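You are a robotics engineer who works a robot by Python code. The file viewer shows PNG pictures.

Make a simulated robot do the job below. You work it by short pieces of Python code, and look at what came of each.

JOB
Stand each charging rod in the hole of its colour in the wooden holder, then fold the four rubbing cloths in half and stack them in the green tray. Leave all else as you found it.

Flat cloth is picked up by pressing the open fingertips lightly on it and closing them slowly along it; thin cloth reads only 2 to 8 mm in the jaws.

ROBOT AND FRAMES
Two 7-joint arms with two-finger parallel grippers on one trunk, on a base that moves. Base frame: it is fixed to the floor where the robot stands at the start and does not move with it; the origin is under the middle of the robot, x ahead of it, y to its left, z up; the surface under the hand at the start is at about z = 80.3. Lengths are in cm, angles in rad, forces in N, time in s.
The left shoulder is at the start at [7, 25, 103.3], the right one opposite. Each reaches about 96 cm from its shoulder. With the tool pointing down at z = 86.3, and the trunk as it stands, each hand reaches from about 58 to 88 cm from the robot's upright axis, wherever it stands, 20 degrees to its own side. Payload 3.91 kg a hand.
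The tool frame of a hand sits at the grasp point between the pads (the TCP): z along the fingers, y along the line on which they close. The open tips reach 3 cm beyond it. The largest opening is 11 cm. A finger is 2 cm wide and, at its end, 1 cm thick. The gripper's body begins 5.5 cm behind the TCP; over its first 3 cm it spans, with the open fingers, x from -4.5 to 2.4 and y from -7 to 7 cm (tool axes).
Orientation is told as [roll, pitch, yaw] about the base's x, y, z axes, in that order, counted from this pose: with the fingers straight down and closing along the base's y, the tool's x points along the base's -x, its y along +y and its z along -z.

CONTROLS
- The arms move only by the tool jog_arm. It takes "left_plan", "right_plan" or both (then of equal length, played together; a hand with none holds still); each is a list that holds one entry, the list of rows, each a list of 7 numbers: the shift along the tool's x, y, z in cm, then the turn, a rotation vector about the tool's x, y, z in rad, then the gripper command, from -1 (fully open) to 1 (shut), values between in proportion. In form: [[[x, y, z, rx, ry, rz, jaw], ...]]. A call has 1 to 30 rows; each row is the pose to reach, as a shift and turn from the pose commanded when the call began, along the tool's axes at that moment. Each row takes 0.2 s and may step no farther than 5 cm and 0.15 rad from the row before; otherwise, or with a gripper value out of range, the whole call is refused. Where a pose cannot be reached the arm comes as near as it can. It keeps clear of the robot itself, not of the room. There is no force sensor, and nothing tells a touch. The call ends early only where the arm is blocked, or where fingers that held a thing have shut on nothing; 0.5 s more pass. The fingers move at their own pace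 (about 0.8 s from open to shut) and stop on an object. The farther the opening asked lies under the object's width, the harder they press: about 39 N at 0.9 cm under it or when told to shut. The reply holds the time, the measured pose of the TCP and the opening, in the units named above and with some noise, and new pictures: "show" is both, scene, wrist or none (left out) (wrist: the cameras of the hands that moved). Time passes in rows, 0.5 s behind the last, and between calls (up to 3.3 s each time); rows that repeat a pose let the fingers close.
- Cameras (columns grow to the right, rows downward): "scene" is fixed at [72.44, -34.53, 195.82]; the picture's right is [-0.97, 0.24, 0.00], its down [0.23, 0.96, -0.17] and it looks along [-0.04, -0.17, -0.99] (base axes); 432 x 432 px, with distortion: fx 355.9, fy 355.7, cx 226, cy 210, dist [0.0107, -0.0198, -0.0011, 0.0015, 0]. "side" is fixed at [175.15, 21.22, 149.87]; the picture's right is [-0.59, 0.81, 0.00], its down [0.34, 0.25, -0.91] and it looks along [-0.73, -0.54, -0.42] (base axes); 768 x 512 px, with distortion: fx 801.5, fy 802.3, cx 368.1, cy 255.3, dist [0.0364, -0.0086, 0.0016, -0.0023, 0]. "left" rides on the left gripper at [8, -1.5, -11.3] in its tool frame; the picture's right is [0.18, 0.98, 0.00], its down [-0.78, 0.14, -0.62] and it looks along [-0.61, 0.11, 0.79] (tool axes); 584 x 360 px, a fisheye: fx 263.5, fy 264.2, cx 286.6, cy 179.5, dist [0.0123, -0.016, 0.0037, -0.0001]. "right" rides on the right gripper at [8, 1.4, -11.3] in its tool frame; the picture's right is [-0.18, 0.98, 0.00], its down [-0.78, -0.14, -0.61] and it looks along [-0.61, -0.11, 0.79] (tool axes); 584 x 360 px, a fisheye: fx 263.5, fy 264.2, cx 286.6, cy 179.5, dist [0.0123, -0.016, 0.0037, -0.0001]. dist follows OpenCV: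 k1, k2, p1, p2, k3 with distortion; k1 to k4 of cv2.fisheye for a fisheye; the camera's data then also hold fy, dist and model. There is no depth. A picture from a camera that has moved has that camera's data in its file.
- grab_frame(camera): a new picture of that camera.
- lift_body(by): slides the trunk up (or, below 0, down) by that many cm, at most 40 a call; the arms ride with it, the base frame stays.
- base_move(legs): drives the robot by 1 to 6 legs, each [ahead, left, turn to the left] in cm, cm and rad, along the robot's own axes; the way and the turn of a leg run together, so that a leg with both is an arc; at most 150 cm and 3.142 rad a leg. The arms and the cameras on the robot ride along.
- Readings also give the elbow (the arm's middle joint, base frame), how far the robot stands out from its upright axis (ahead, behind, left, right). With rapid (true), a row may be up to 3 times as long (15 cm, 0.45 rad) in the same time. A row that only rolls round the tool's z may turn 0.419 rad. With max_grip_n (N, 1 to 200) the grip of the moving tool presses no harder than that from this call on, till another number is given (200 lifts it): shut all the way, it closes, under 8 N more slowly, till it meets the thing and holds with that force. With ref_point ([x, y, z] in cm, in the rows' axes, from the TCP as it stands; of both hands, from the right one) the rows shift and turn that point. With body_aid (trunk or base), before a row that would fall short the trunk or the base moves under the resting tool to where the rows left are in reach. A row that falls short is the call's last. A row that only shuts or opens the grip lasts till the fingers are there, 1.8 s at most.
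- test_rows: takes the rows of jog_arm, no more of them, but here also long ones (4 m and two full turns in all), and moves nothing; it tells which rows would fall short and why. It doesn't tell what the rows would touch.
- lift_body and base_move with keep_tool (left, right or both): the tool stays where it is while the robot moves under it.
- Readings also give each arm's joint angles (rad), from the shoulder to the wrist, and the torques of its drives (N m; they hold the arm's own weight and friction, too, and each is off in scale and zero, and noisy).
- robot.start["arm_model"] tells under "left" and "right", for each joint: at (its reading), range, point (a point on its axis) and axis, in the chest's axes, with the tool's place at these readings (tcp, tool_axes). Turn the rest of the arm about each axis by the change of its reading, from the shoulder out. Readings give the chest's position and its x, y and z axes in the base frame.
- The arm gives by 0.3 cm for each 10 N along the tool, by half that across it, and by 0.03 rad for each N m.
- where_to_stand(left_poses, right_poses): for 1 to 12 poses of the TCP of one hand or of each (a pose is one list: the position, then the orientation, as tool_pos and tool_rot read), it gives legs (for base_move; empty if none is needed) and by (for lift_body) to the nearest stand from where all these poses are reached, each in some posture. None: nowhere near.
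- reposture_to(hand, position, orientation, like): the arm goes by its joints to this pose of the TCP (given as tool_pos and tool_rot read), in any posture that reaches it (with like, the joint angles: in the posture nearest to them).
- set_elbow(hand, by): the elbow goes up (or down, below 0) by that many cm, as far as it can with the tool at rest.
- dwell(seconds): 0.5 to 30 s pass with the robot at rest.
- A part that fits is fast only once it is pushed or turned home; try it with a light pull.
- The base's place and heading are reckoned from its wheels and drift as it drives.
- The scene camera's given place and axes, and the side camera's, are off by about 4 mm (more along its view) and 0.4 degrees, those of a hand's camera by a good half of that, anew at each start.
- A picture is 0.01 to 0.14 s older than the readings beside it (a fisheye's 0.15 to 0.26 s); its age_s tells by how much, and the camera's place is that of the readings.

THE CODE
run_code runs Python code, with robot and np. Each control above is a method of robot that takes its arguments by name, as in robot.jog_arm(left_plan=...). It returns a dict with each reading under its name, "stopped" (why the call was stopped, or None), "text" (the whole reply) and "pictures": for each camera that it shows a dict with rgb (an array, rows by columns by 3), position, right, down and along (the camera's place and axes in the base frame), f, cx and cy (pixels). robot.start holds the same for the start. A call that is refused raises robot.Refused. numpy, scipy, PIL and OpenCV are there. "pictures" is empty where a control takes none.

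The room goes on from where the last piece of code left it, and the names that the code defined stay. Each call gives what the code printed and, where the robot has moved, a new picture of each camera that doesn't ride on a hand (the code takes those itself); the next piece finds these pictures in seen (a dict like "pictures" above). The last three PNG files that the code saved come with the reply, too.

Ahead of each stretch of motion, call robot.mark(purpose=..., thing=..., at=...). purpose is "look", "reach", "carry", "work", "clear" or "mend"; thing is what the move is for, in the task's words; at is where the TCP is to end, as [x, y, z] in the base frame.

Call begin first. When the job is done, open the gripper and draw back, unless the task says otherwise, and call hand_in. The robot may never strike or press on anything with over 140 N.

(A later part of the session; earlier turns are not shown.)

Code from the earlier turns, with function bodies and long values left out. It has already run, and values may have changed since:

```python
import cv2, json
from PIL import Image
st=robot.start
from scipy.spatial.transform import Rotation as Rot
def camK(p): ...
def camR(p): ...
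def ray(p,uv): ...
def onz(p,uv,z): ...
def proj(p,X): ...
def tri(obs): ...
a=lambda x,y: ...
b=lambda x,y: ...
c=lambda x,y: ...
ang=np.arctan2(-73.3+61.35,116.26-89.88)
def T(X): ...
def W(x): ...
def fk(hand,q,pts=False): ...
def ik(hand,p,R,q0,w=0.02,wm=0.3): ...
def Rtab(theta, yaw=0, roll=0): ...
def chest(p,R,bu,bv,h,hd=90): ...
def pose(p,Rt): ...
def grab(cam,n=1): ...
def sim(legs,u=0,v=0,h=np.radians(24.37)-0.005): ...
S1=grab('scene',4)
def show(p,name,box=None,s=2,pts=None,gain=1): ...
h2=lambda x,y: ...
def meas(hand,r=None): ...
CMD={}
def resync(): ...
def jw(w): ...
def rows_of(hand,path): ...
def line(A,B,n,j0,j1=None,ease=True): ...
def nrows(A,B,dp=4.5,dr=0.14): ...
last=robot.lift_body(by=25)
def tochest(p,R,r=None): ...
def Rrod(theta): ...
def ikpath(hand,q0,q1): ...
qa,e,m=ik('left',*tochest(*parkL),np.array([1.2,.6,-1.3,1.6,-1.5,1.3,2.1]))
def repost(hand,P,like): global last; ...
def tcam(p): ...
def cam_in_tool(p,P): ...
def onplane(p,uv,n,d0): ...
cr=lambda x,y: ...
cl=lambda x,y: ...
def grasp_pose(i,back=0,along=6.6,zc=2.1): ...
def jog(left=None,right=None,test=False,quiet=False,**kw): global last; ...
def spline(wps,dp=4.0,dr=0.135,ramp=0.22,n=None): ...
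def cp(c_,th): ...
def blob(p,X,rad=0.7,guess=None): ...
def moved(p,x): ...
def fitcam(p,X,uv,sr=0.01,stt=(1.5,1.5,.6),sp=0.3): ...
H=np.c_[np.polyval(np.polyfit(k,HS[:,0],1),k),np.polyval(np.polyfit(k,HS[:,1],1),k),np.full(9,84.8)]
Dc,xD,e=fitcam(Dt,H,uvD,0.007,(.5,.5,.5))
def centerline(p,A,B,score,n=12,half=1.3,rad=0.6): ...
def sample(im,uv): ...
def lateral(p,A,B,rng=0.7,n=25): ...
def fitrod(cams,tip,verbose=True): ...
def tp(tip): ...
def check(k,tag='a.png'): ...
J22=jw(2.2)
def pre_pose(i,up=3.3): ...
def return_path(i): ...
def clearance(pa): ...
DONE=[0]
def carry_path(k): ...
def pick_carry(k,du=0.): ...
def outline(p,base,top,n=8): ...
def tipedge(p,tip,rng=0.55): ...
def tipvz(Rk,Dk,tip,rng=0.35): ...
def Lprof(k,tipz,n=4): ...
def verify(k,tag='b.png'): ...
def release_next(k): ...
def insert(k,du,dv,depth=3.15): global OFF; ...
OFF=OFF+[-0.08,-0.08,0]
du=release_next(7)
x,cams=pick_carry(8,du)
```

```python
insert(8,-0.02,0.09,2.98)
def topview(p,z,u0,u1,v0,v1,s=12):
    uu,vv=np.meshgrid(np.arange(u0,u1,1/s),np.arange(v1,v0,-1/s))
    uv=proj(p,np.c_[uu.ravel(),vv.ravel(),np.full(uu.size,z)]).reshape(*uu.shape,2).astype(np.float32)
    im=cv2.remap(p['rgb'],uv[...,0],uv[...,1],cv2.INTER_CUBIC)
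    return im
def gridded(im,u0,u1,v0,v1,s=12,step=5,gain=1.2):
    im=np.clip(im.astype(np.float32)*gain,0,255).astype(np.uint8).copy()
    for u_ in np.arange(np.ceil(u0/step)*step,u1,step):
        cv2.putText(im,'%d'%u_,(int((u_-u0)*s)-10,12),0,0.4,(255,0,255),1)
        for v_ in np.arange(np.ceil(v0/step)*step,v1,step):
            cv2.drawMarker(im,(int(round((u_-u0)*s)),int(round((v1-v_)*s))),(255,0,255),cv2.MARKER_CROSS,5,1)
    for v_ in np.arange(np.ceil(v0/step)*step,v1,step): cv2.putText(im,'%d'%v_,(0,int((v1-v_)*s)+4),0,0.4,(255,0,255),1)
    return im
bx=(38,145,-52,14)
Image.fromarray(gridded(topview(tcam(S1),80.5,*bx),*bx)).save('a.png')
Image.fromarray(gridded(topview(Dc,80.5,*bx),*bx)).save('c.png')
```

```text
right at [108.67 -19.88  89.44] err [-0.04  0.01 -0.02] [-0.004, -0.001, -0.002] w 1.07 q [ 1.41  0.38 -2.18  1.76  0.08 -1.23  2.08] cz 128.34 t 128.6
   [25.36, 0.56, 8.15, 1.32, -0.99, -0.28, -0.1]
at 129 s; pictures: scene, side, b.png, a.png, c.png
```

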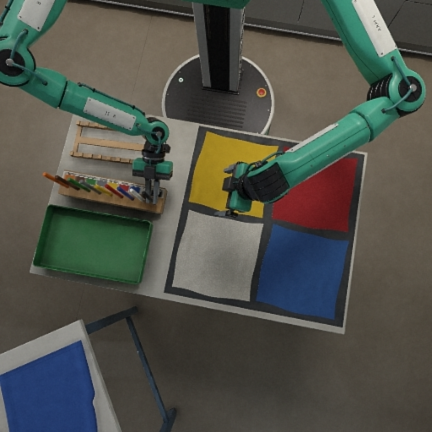

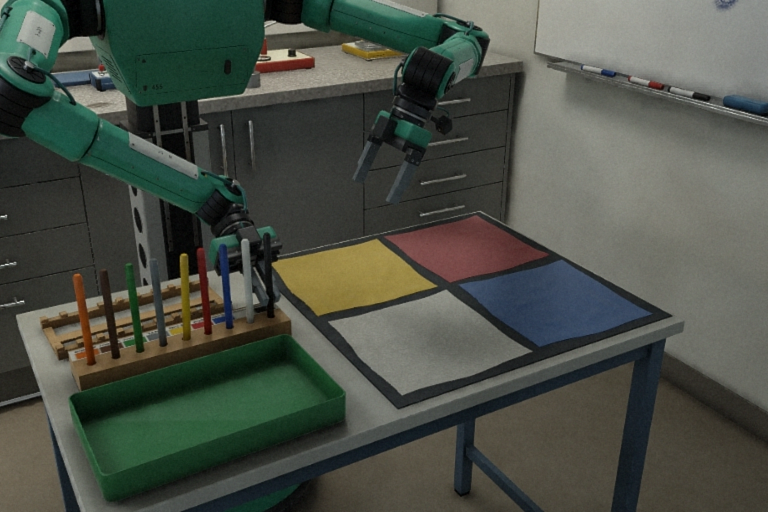

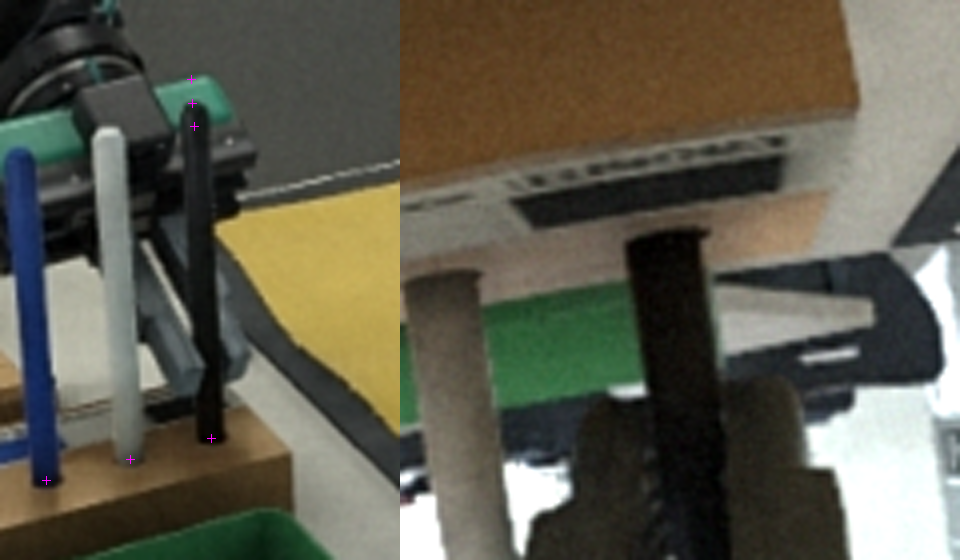

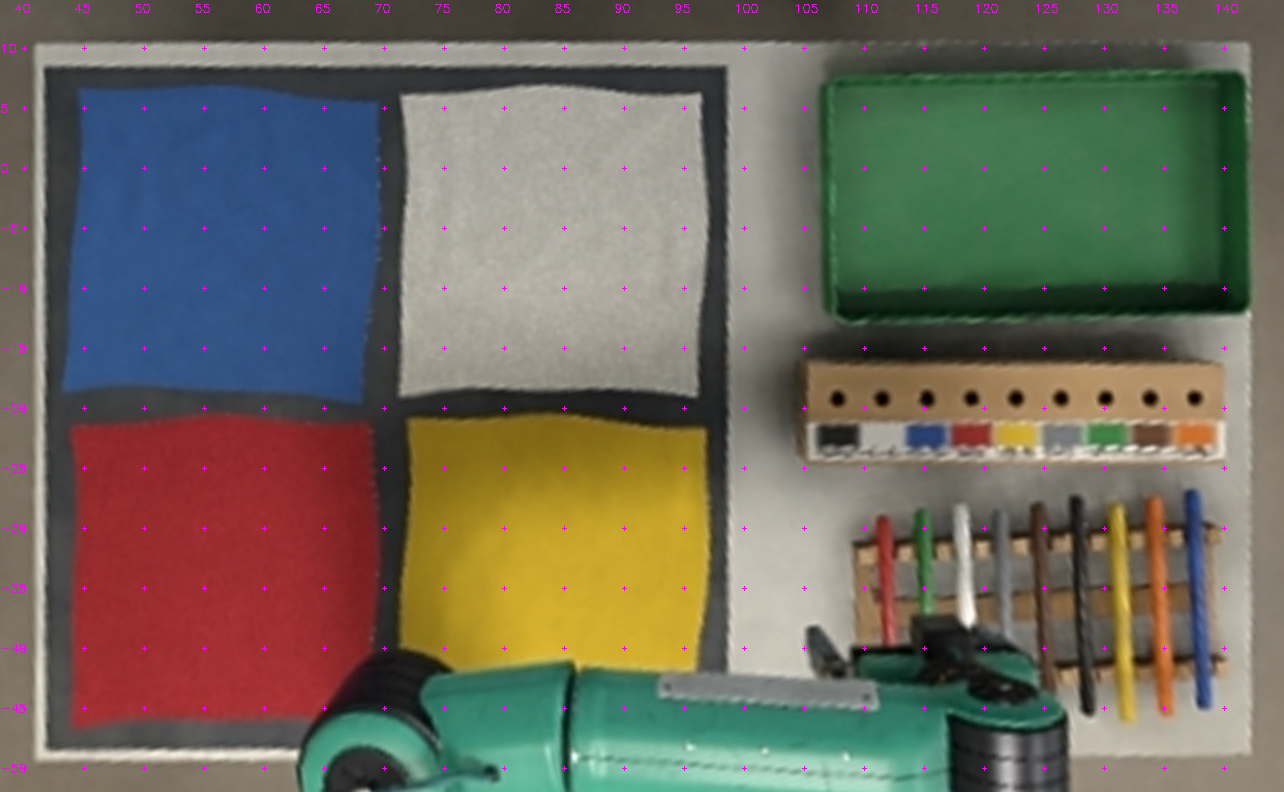

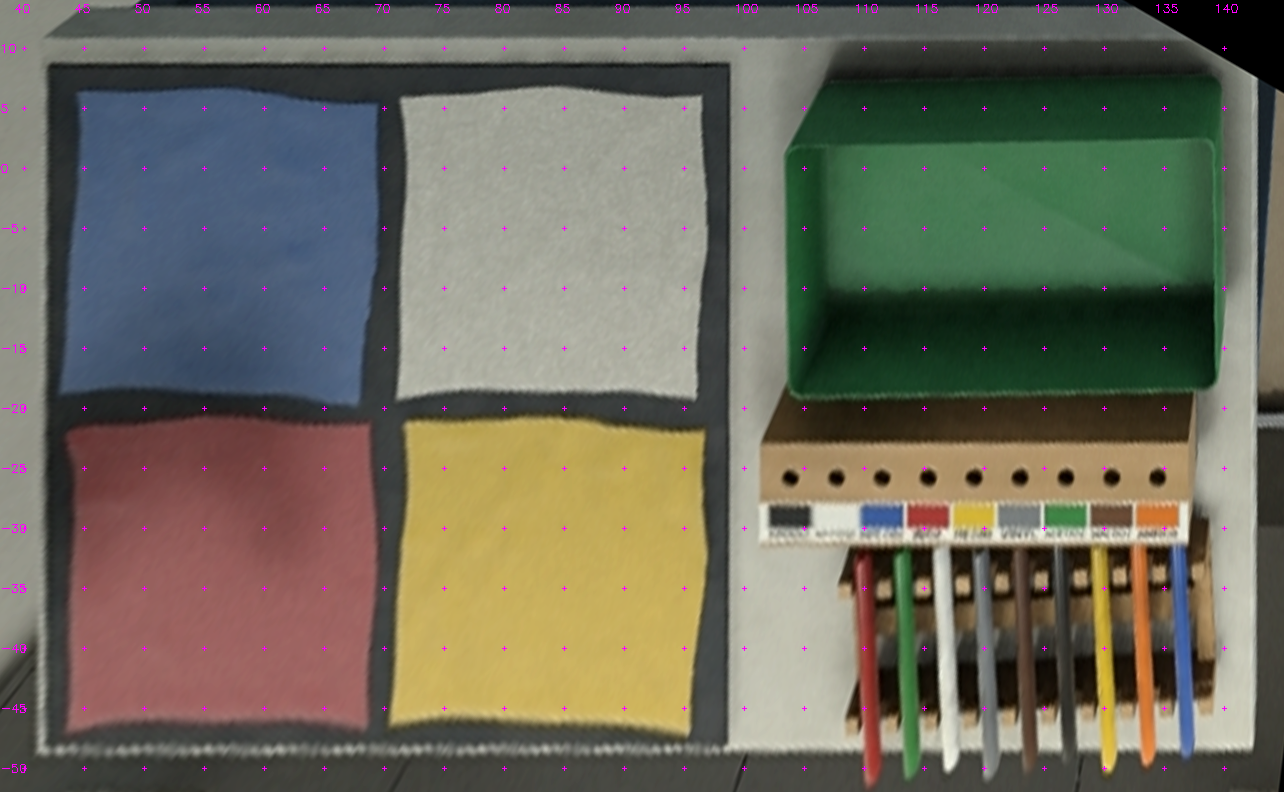

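```python
CL={'yellow':[(72,-20.9),(96.8,-21.7),(95.8,-46.8),(70.8,-46.1)],'white':[(71.4,6.1),(96.4,6.2),(96.1,-19),(71.3,-18.9)],
    'blue':[(44.6,6.6),(69.4,5.4),(68.1,-19.5),(43.3,-18.5)],'red':[(44,-21.5),(69,-21.3),(68.9,-46.2),(44,-46.4)]}
CL={k:np.array(v) for k,v in CL.items()}
ODO={'left':np.array([1.2,0.0]),'right':np.array([1.9,0.4])}
def pinch(name,z,half=10.0):
    C=CL[name];l=(C[0]+C[3])/2;r_=(C[1]+C[2])/2;m=(l+r_)/2;d=(r_-l)/np.linalg.norm(r_-l);yw=np.degrees(np.arctan2(d[1],d[0]))
    return {'left':(np.r_[m-d*half+ODO['left'],z],Rtab(0,yaw=-90+yw)),'right':(np.r_[m+d*half+ODO['right'],z],Rtab(0,yaw=90+yw))}
J5=jw(5.0)
PP=pinch('yellow',89.5);print(PP['left'][0],PP['right'][0])
A=CMD['right']
pr=spline([(*A,J22),(A[0]+[0.1,-3.6,0.9],A[1],J22),(np.array([104,-31,93.]),Rtab(32,yaw=18),jw(3)),(np.array([98,-34,92.]),Rtab(8,yaw=58),J5),(*PP['right'],J5)])
pl=spline([(*CMD['left'],-1),(*PP['left'],J5)],n=len(pr))
print(len(pr),clearance(pr));print(jog(left=pl,right=pr,test=True)['text'])
# left camera against its fingers
LT=cam_in_tool(L_:=tcam(grab('left',3)),meas('left'))
tp_=[[x,y,3] for x in(-1,1) for y in(-5.5,5.5)]
i1=show(L_,None,(140,95,220,175),8,proj(LT,tp_),1.6);i2=show(L_,None,(345,125,425,205),8,proj(LT,tp_),1.6)
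Image.fromarray(np.hstack([i1,i2])).save('a.png')
for bu,bv,h in[(108,-66,128),(108,-66,124),(109,-65,128)]:
    for hand,q0,ps in(('left',qa,[(114.5,-10,95),(114.5,3.5,84.5),(75,-6,83.5)]),('right',np.array([1.3,.5,-1.8,1.5,1.6,-1.2,-.3]),[(134.5,-10,95),(134.5,3.5,84.5),(95.5,-6,83.5)])):
        for p in ps:
            q,e,m=ik(hand,*chest(p,Rtab(0,yaw=-90 if hand=='left' else 90),bu,bv,h),q0);print(bu,bv,h,hand,p,q,round(e,3),round(m,2))
```

```text
[ 75.05 -33.57  89.5 ] [ 95.75 -33.78  89.5 ]
17 (np.float64(4.9), np.float64(85.2))
every row is in reach
108 -66 128 left (114.5, -10, 95) [ 1.03  0.1  -1.23  1.47 -2.14  1.76  2.79] 0.003 0.21
108 -66 128 left (114.5, 3.5, 84.5) [ 1.2  -0.12 -1.59  0.67 -1.83  1.3   2.4 ] 0.001 0.28
108 -66 128 left (75, -6, 83.5) [ 1.08  0.85 -1.51  1.5  -1.88  1.24  2.27] 0.0 0.74
108 -66 128 right (134.5, -10, 95) [ 1.48  0.88 -1.83  1.81  1.44 -1.27 -0.61] 0.0 0.7
108 -66 128 right (134.5, 3.5, 84.5) [ 1.32  0.56 -1.82  1.14  1.53 -1.14 -0.95] 0.0 0.74
108 -66 128 right (95.5, -6, 83.5) [ 1.26 -0.1  -1.83  1.    1.42 -1.22 -0.4 ] 0.0 0.3
108 -66 124 left (114.5, -10, 95) [ 1.12  0.11 -1.26  1.5  -2.04  1.77  2.84] 0.004 0.16
108 -66 124 left (114.5, 3.5, 84.5) [ 1.25 -0.08 -1.58  0.78 -1.8   1.36  2.45] 0.0 0.32
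108 -66 124 left (75, -6, 83.5) [ 1.13  0.88 -1.49  1.56 -1.86  1.31  2.28] 0.0 0.7
108 -66 124 right (134.5, -10, 95) [ 1.53  0.9  -1.79  1.84  1.48 -1.34 -0.61] 0.0 0.67
108 -66 124 right (134.5, 3.5, 84.5) [ 1.38  0.59 -1.81  1.21  1.54 -1.19 -0.93] 0.0 0.75
108 -66 124 right (95.5, -6, 83.5) [ 1.34 -0.08 -1.84  1.08  1.48 -1.24 -0.36] 0.0 0.32
109 -65 128 left (114.5, -10, 95) [ 1.02  0.13 -1.23  1.53 -2.14  1.77  2.81] 0.003 0.19
109 -65 128 left (114.5, 3.5, 84.5) [ 1.2  -0.06 -1.6   0.78 -1.83  1.31  2.45] 0.0 0.34
109 -65 128 left (75, -6, 83.5) [ 1.07  0.88 -1.51  1.53 -1.89  1.24  2.26] 0.0 0.74
109 -65 128 right (134.5, -10, 95) [ 1.48  0.87 -1.83  1.84  1.42 -1.27 -0.57] 0.0 0.67
109 -65 128 right (134.5, 3.5, 84.5) [ 1.33  0.57 -1.83  1.19  1.52 -1.13 -0.9 ] 0.0 0.73
109 -65 128 right (95.5, -6, 83.5) [ 1.23 -0.11 -1.78  1.02  1.36 -1.25 -0.37] 0.0 0.29
at 129 s; pictures: scene, side, a.png
```

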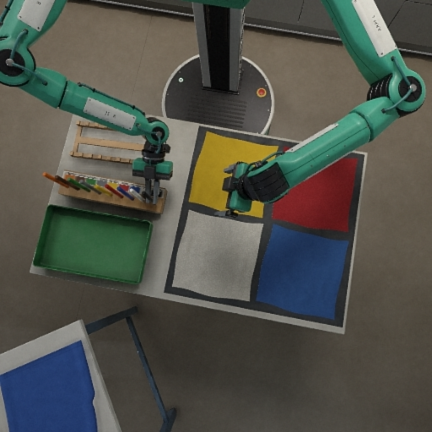

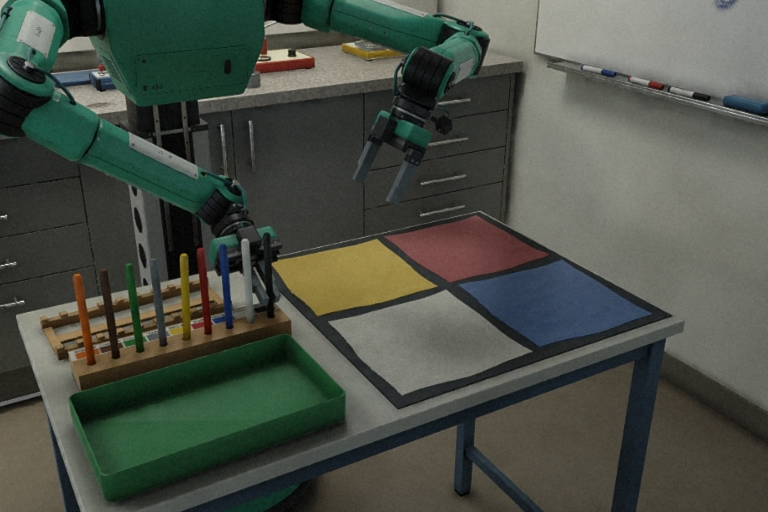

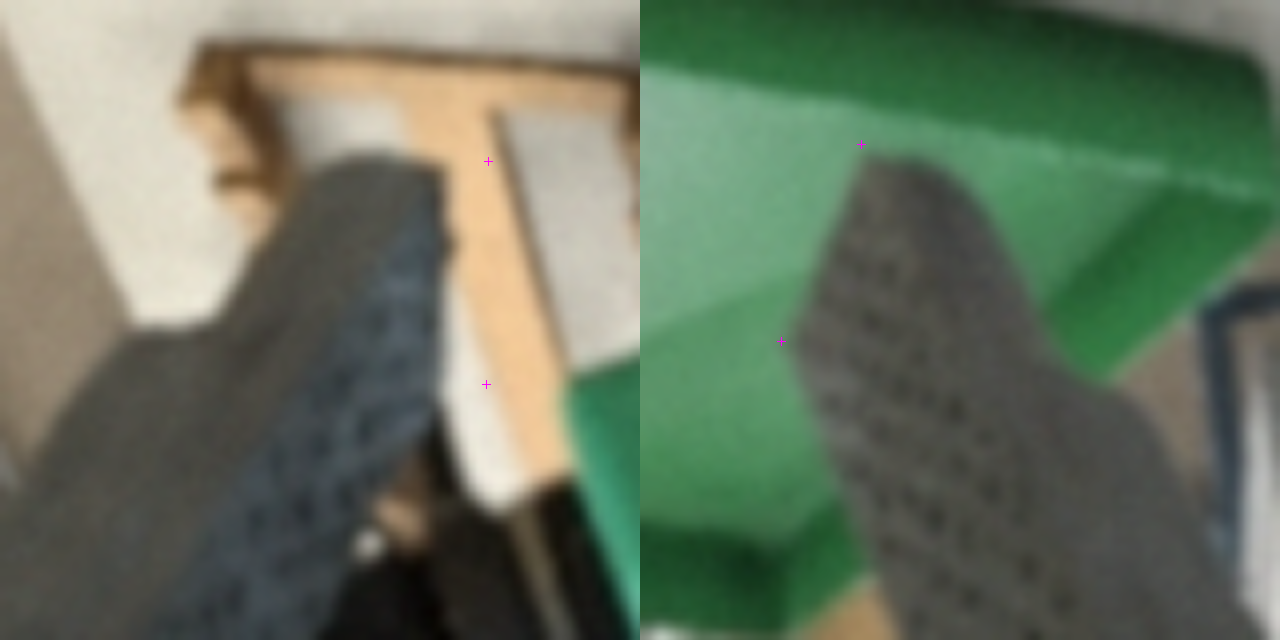

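```python
robot.mark(purpose='clear',thing='black charging rod',at=W(CMD['right'][0]+[0,-3.6,0.9]).tolist())
jog(right=[(*CMD['right'],J22)],quiet=True);DONE.append(8)
robot.mark(purpose='reach',thing='yellow rubbing cloth',at=W(pinch('yellow',83.4)['right'][0]).tolist())
jog(left=pl,right=pr)
def hcam(hand,n=3):
    p=tcam(grab(hand,n));R=CMD[hand][1]
    p['position']=p['position']+R@np.array([-0.05 if hand=='right' else 0.03,0.17,0]);return p
def cloth_view(name,s=14):
    C=CL[name];m=C.mean(0)+[1.5,0.2];ims=[];out={}
    for hand in('left','right'):
        p=hcam(hand);out[hand]=p
        bx=(m[0]-17,m[0]+1,m[1]-17,m[1]+17) if hand=='left' else (m[0]-1,m[0]+17,m[1]-17,m[1]+17)
        im=gridded(topview(p,80.5,*bx,s=24),*bx,s=24,step=2)
        for q in C+ODO[hand]: cv2.circle(im,(int((q[0]-bx[0])*24),int((bx[3]-q[1])*24)),4,(0,255,255),1)
        ims.append(im)
    Image.fromarray(np.hstack(ims)).save('a.png')
    Image.fromarray(np.vstack([show(out['left'],None,s=1.5),show(out['right'],None,s=1.5)])).save('b.png')
    return out
cv_=cloth_view('yellow')
print(last['left_joint torques'],last['right_joint torques'])
```

```text
left at [ 74.99 -33.54  89.51] err [-0.07  0.04  0.01] [-0.002, 0.0, -0.001] w 5.04 q [ 1.09  0.93 -1.5   1.91 -1.95  1.38  2.53] cz 128.21 t 133.9
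right at [ 95.64 -33.75  89.43] err [-0.11  0.02 -0.07] [-0.003, -0.004, -0.002] w 4.97 q [ 1.64  0.04 -2.19  1.61  1.62 -0.96  0.02] cz 128.21 t 133.9
[16.22, 5.72, 12.08, 3.62, 0.14, -0.16, -0.02] [26.25, 1.2, 8.49, -1.42, 0.02, 0.14, -0.19]
at 134 s; pictures: scene, side, a.png, b.png
```

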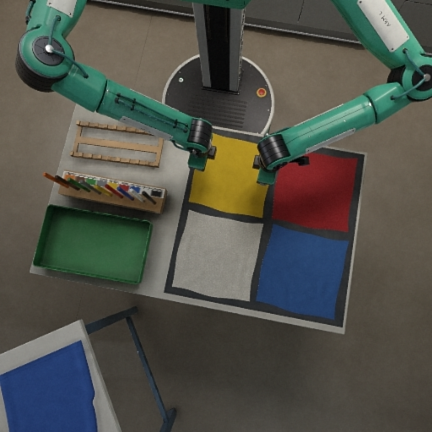

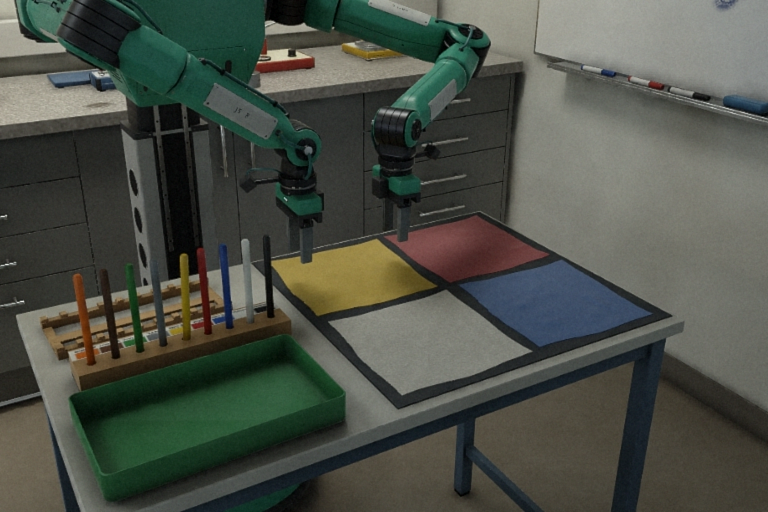

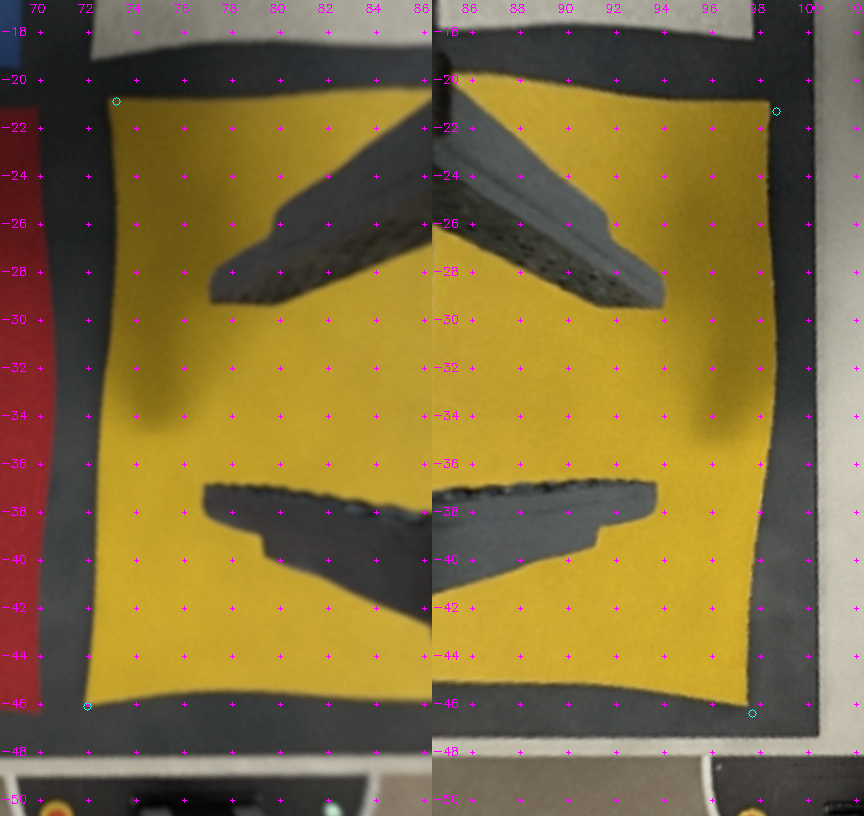

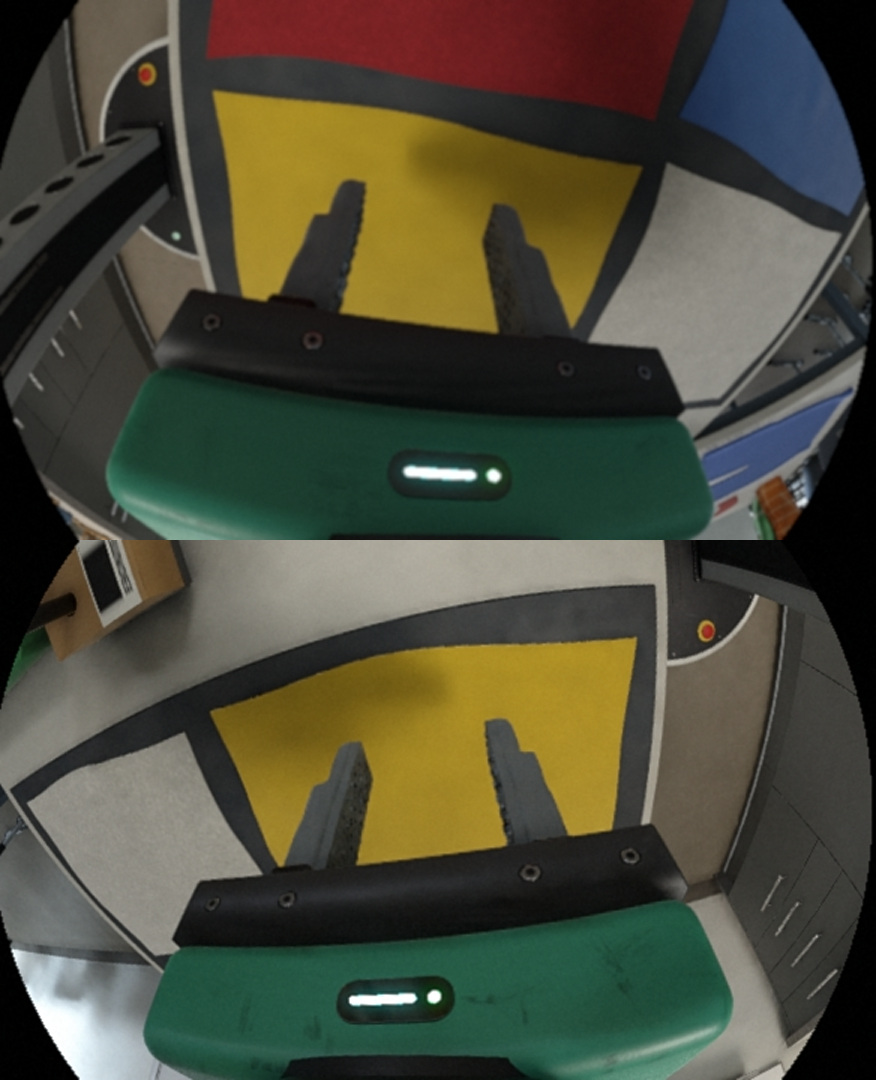

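```python
tgt={'left':np.array([75.1,-33.3]),'right':np.array([96.0,-33.35])}
RH={'left':Rtab(0,yaw=-91.0),'right':Rtab(0,yaw=89.0)}
def down(zl,zr,n=1,j=None):
    j=J5 if j is None else j
    return jog(left=line(CMD['left'],(np.r_[tgt['left'],zl],RH['left']),n,j),right=line(CMD['right'],(np.r_[tgt['right'],zr],RH['right']),n,j))
def tq(): print('   tq',last['left_joint torques'],last['right_joint torques'])
pl=spline([(*CMD['left'],J5),(np.r_[tgt['left'],85.5],RH['left'],J5),(np.r_[tgt['left'],83.6],RH['left'],J5)],n=6)
pr=spline([(*CMD['right'],J5),(np.r_[tgt['right'],85.5],RH['right'],J5),(np.r_[tgt['right'],83.6],RH['right'],J5)],n=6)
jog(left=pl,right=pr);tq()
down(83.3,83.3);tq()
```

```text
left at [ 75.07 -33.29  83.61] err [-0.03  0.01  0.01] [-0.003, 0.0, -0.004] w 5.04 q [ 1.02  0.88 -1.54  1.81 -2.02  1.28  2.52] cz 128.28 t 136.3
right at [ 96.   -33.36  83.59] err [-0.   -0.01 -0.01] [-0.0, -0.0, -0.001] w 4.97 q [ 1.52  0.03 -2.21  1.52  1.54 -0.93 -0.01] cz 128.28 t 136.3
   tq [17.03, 5.88, 11.68, 4.59, 0.17, -0.19, 0.01] [25.99, 1.14, 6.13, -0.65, 0.03, -0.12, -0.14]
left at [ 75.11 -33.3   83.41] err [ 0.01 -0.    0.11] [-0.002, 0.0, -0.004] w 5.05 q [ 1.02  0.87 -1.54  1.81 -2.02  1.28  2.52] cz 128.3 t 136.8
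right at [ 95.97 -33.35  83.56] err [-0.03 -0.    0.26] [0.002, -0.0, -0.001] w 4.96 q [ 1.52  0.02 -2.21  1.52  1.54 -0.93 -0.01] cz 128.3 t 136.8
   tq [15.73, 5.69, 11.18, 4.22, 0.16, -0.48, -0.04] [22.35, -0.11, 4.89, -1.45, -0.28, 0.15, -0.1]
at 137 s; pictures: scene, side
```

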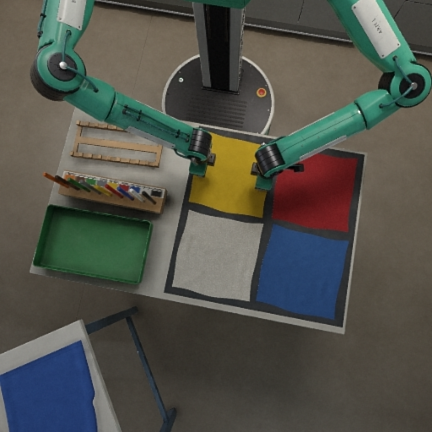

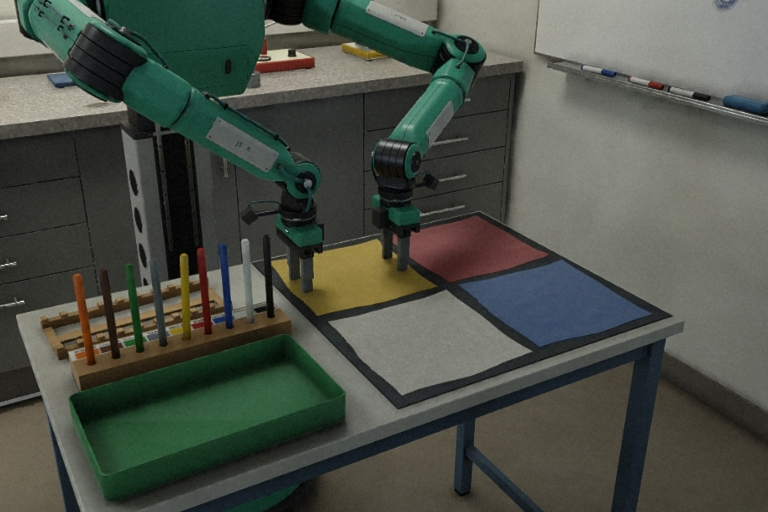

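```python
robot.mark(purpose='work',thing='yellow rubbing cloth: pinch its middle line',at=W(np.r_[tgt['right'],83.4]).tolist())
def closeup(zl,zr,w0=5.0,n=11):
    ws=[w0]+list(np.linspace(w0,0,n+1)[1:])+[0,0]
    return jog(left=[(np.r_[tgt['left'],zl],RH['left'],jw(w)) for w in ws],right=[(np.r_[tgt['right'],zr],RH['right'],jw(w)) for w in ws],max_grip_n=30)
closeup(83.18,83.33);tq()
def views(box=(230,190,560,420)):
    l=grab('left',2);r_=grab('right',2);d=grab('side',3)
    Image.fromarray(np.vstack([show(l,None,(60,0,524,260),2,gain=1.2),show(r_,None,(60,0,524,260),2,gain=1.2)])).save('a.png')
    show(d,'b.png',box,int(1300/(box[2]-box[0])),gain=1.3)
views((240,200,480,340))
```

```text
left at [ 75.14 -33.25  83.39] err [0.04 0.05 0.21] [0.003, -0.002, -0.002] w 0.22 q [ 1.02  0.88 -1.54  1.81 -2.02  1.27  2.53] cz 128.28 t 141.8
right at [ 95.98 -33.28  83.54] err [-0.02  0.07  0.21] [0.004, -0.0, 0.004] w 0.22 q [ 1.51  0.03 -2.21  1.52  1.53 -0.93 -0.01] cz 128.28 t 141.8
   tq [14.78, 7.36, 9.31, 3.12, 0.05, 0.01, -0.02] [22.97, 0.4, 5.49, -0.24, 0.2, -0.25, -0.11]
at 142 s; pictures: scene, side, a.png, b.png
```

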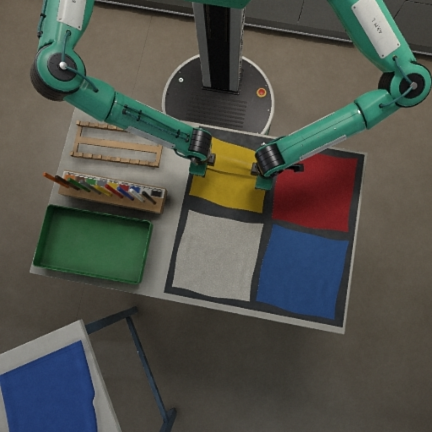

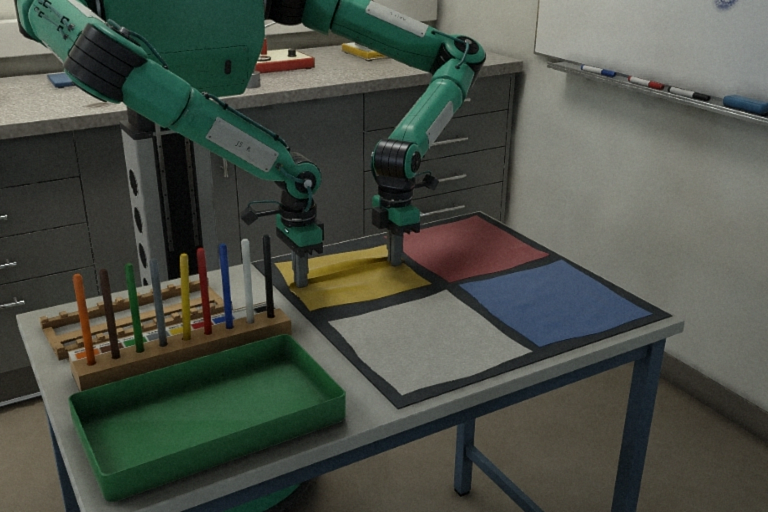

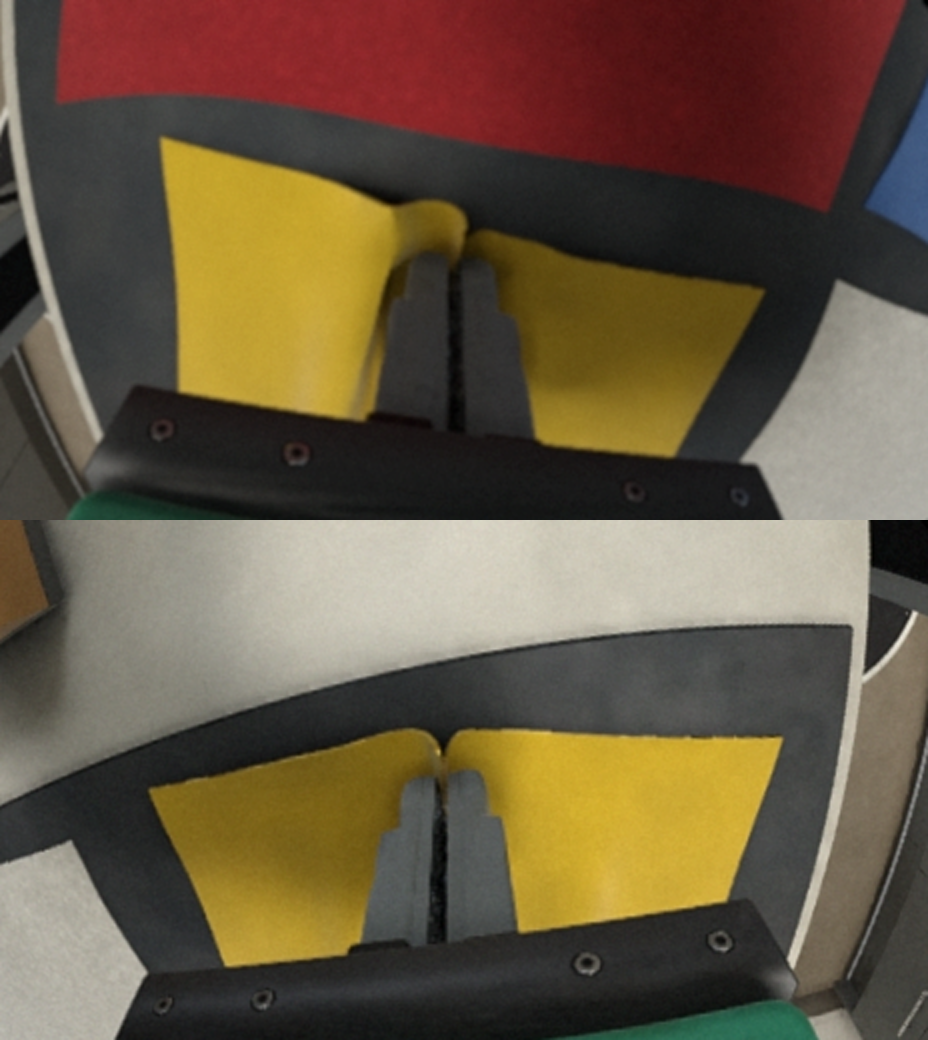

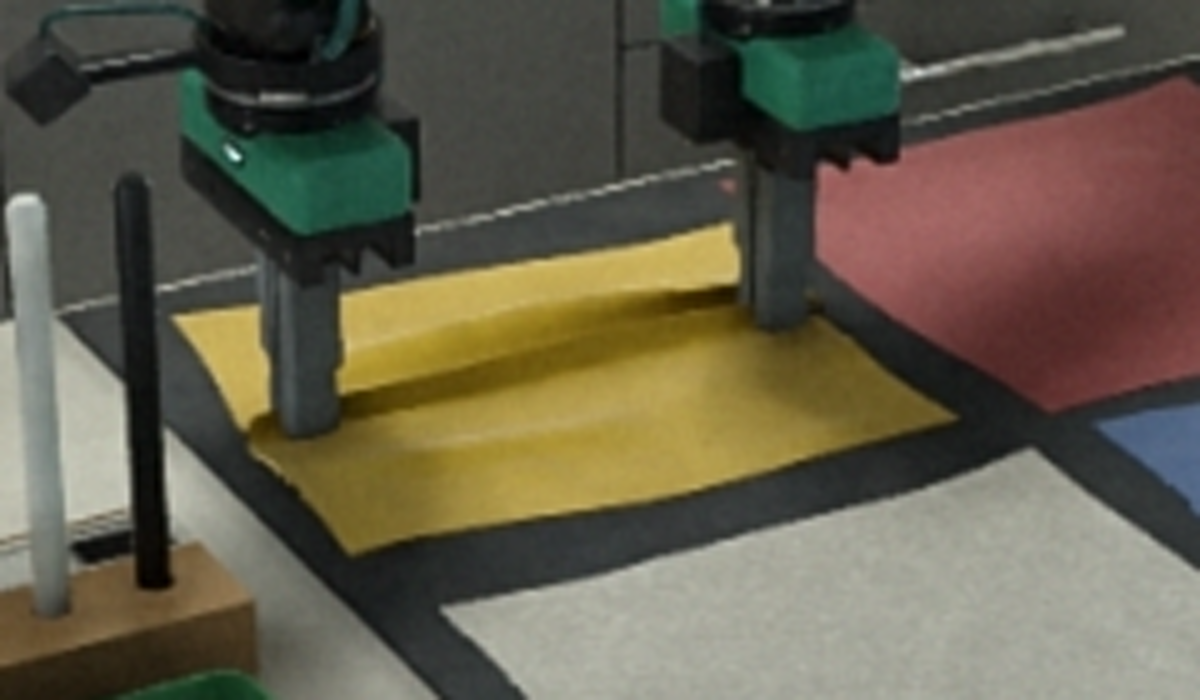

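```python
robot.mark(purpose='work',thing='yellow rubbing cloth: fold in half',at=W(np.r_[tgt['right'],100]).tolist())
zs=[83.8,84.8,86.2,88,90,92,94,96,98,99.4,100]
jog(left=[(np.r_[tgt['left'],z],RH['left'],1) for z in zs],right=[(np.r_[tgt['right'],z],RH['right'],1) for z in zs])
views((240,140,480,340))
```

```text
left at [ 75.12 -33.28  99.99] err [ 0.02  0.02 -0.01] [0.002, -0.005, -0.0] w 0.22 q [ 1.24  0.97 -1.42  2.01 -1.79  1.54  2.57] cz 128.27 t 144.5
right at [ 95.96 -33.38  99.91] err [-0.04 -0.03 -0.09] [0.0, 0.002, 0.004] w 0.22 q [ 1.78  0.12 -2.05  1.72  1.73 -1.1  -0.03] cz 128.27 t 144.5
at 145 s; pictures: scene, side, a.png, b.png
```

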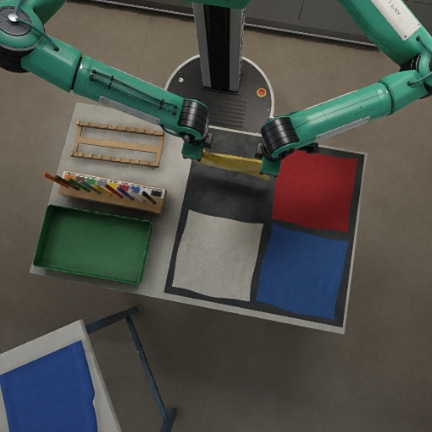

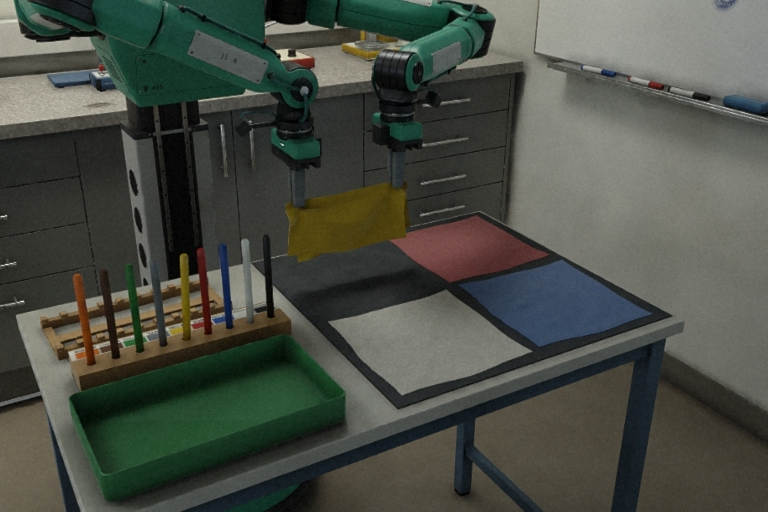

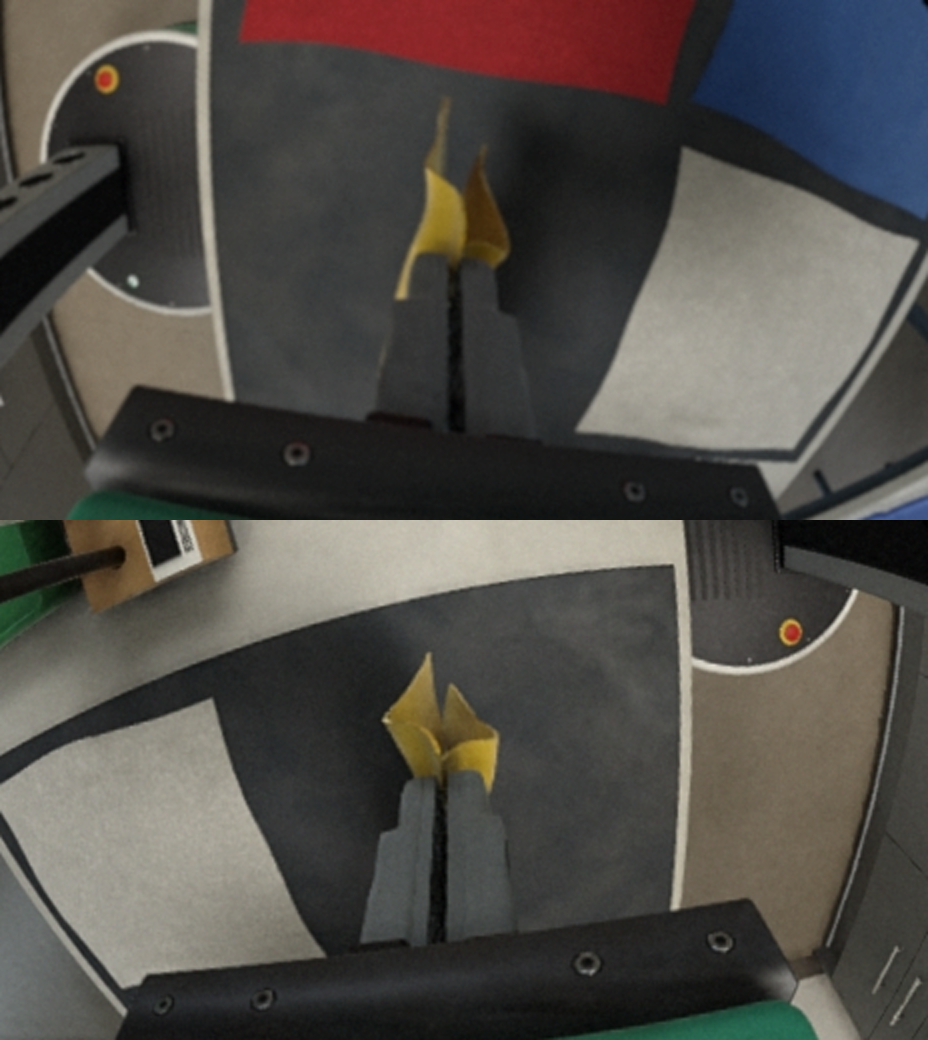

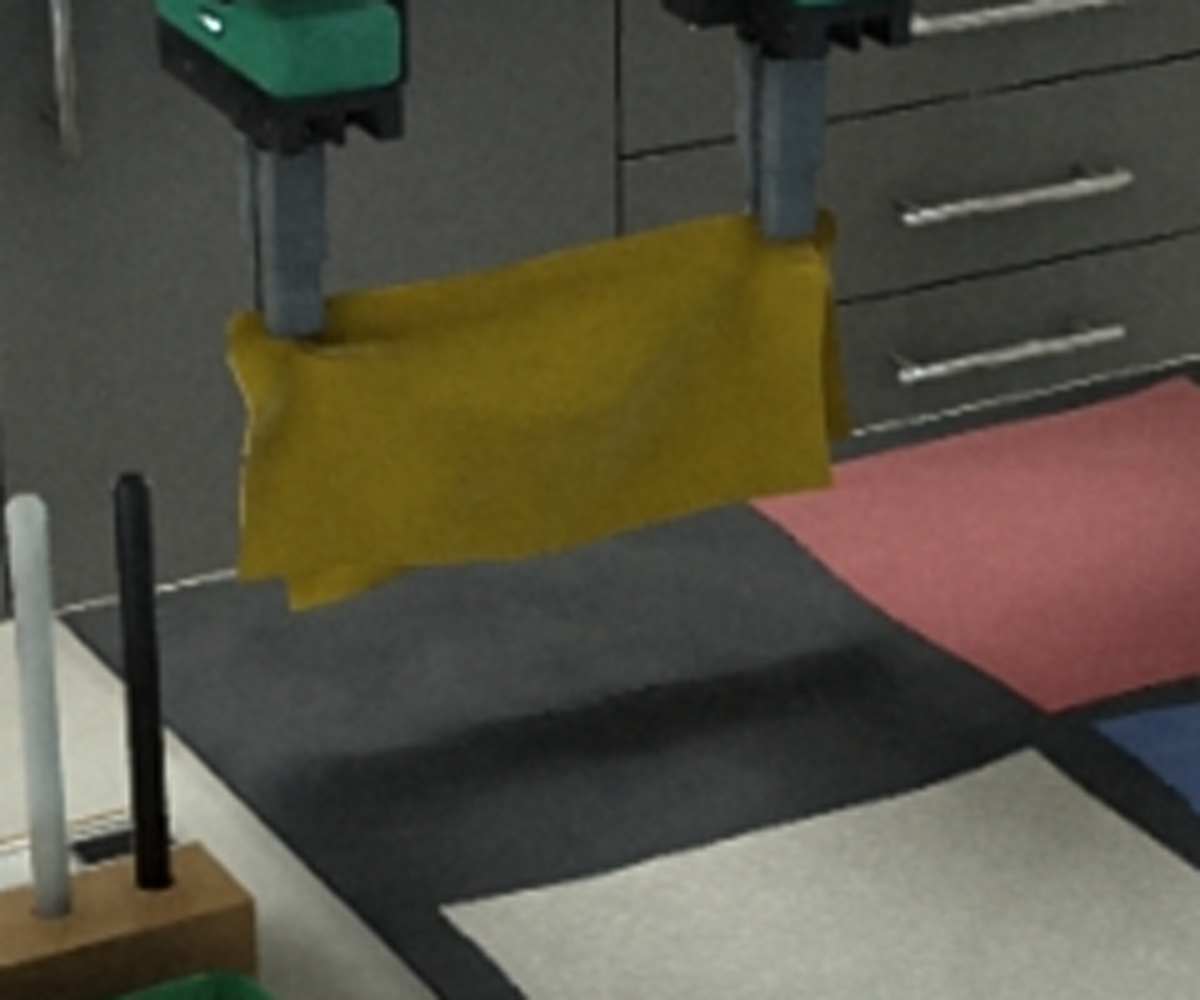

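```python
Dk=moved(tcam(grab('side',2)),xD)
bb=lambda x,y:(240+(x+.5)/5-.5,140+(y+.5)/5-.5)
print(onplane(Dk,[bb(240,578),bb(292,610),bb(832,485),bb(850,435),bb(520,555),bb(520,262),bb(295,335),bb(788,238)],np.array([0,1.,0]),-33.5))
def drive(u,v,hd=None,**kw):
    global last
    x_,y_,h_=last['robot x, y, heading'];p=T([x_,y_,0]);ht=h_-ang
    d=np.array([u,v])-p[:2];t_=0 if hd is None else np.radians(hd)-ht;hm=ht+t_/2
    leg=[float(d@[np.cos(hm),np.sin(hm)]),float(d@[-np.sin(hm),np.cos(hm)]),float(t_)]
    old={h:(meas(h),CMD[h]) for h in CMD}
    last=robot.base_move(legs=[leg],**kw)
    x_,y_,h_=last['robot x, y, heading'];print('leg',np.round(leg,2),'base',T([x_,y_,0])[:2],np.degrees(h_-ang).round(1),last['stopped'],{k:v for k,v in last.items() if k not in st},last['time'])
    for h in CMD:
        m=meas(h);(m0,c0)=old[h];dR=m[1]@m0[1].T;yw=Rot.from_matrix(dR).as_rotvec()[2];Rz=Rot.from_rotvec([0,0,yw]).as_matrix()
        CMD[h]=(m[0]+Rz@(c0[0]-m0[0]),Rz@c0[1]);print('  ',h,CMD[h][0],last[h+'_gripper_width'])
robot.mark(purpose='carry',thing='yellow rubbing cloth',at=W([134.5,3,84.5]).tolist())
drive(106,-62.5)
def tray_view(z=84.5):
    r_=hcam('right');s_=tcam(grab('scene',3))
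    bx=(95,145,-25,13)
    Image.fromarray(np.vstack([gridded(topview(r_,z,*bx,s=16),*bx,s=16),gridded(topview(s_,z,*bx,s=16),*bx,s=16)])).save('c.png')
tray_view();views((200,160,480,400))
```

```text
[[ 96.79 -33.5   87.58]
 [ 94.76 -33.5   85.82]
 [ 71.08 -33.5   85.87]
 [ 70.29 -33.5   87.86]
 [ 85.16 -33.5   85.93]
 [ 85.   -33.5   97.81]
 [ 94.22 -33.5   96.67]
 [ 73.34 -33.5   96.7 ]]
leg [21.05 -4.4   0.  ] base [106.17 -63.15] 91.2 None {} 147.7
   left [ 79.1  -12.43  99.99] 0.22
   right [100.04 -12.47 100.01] 0.22
at 150 s; pictures: scene, side, c.png, a.png, b.png
```

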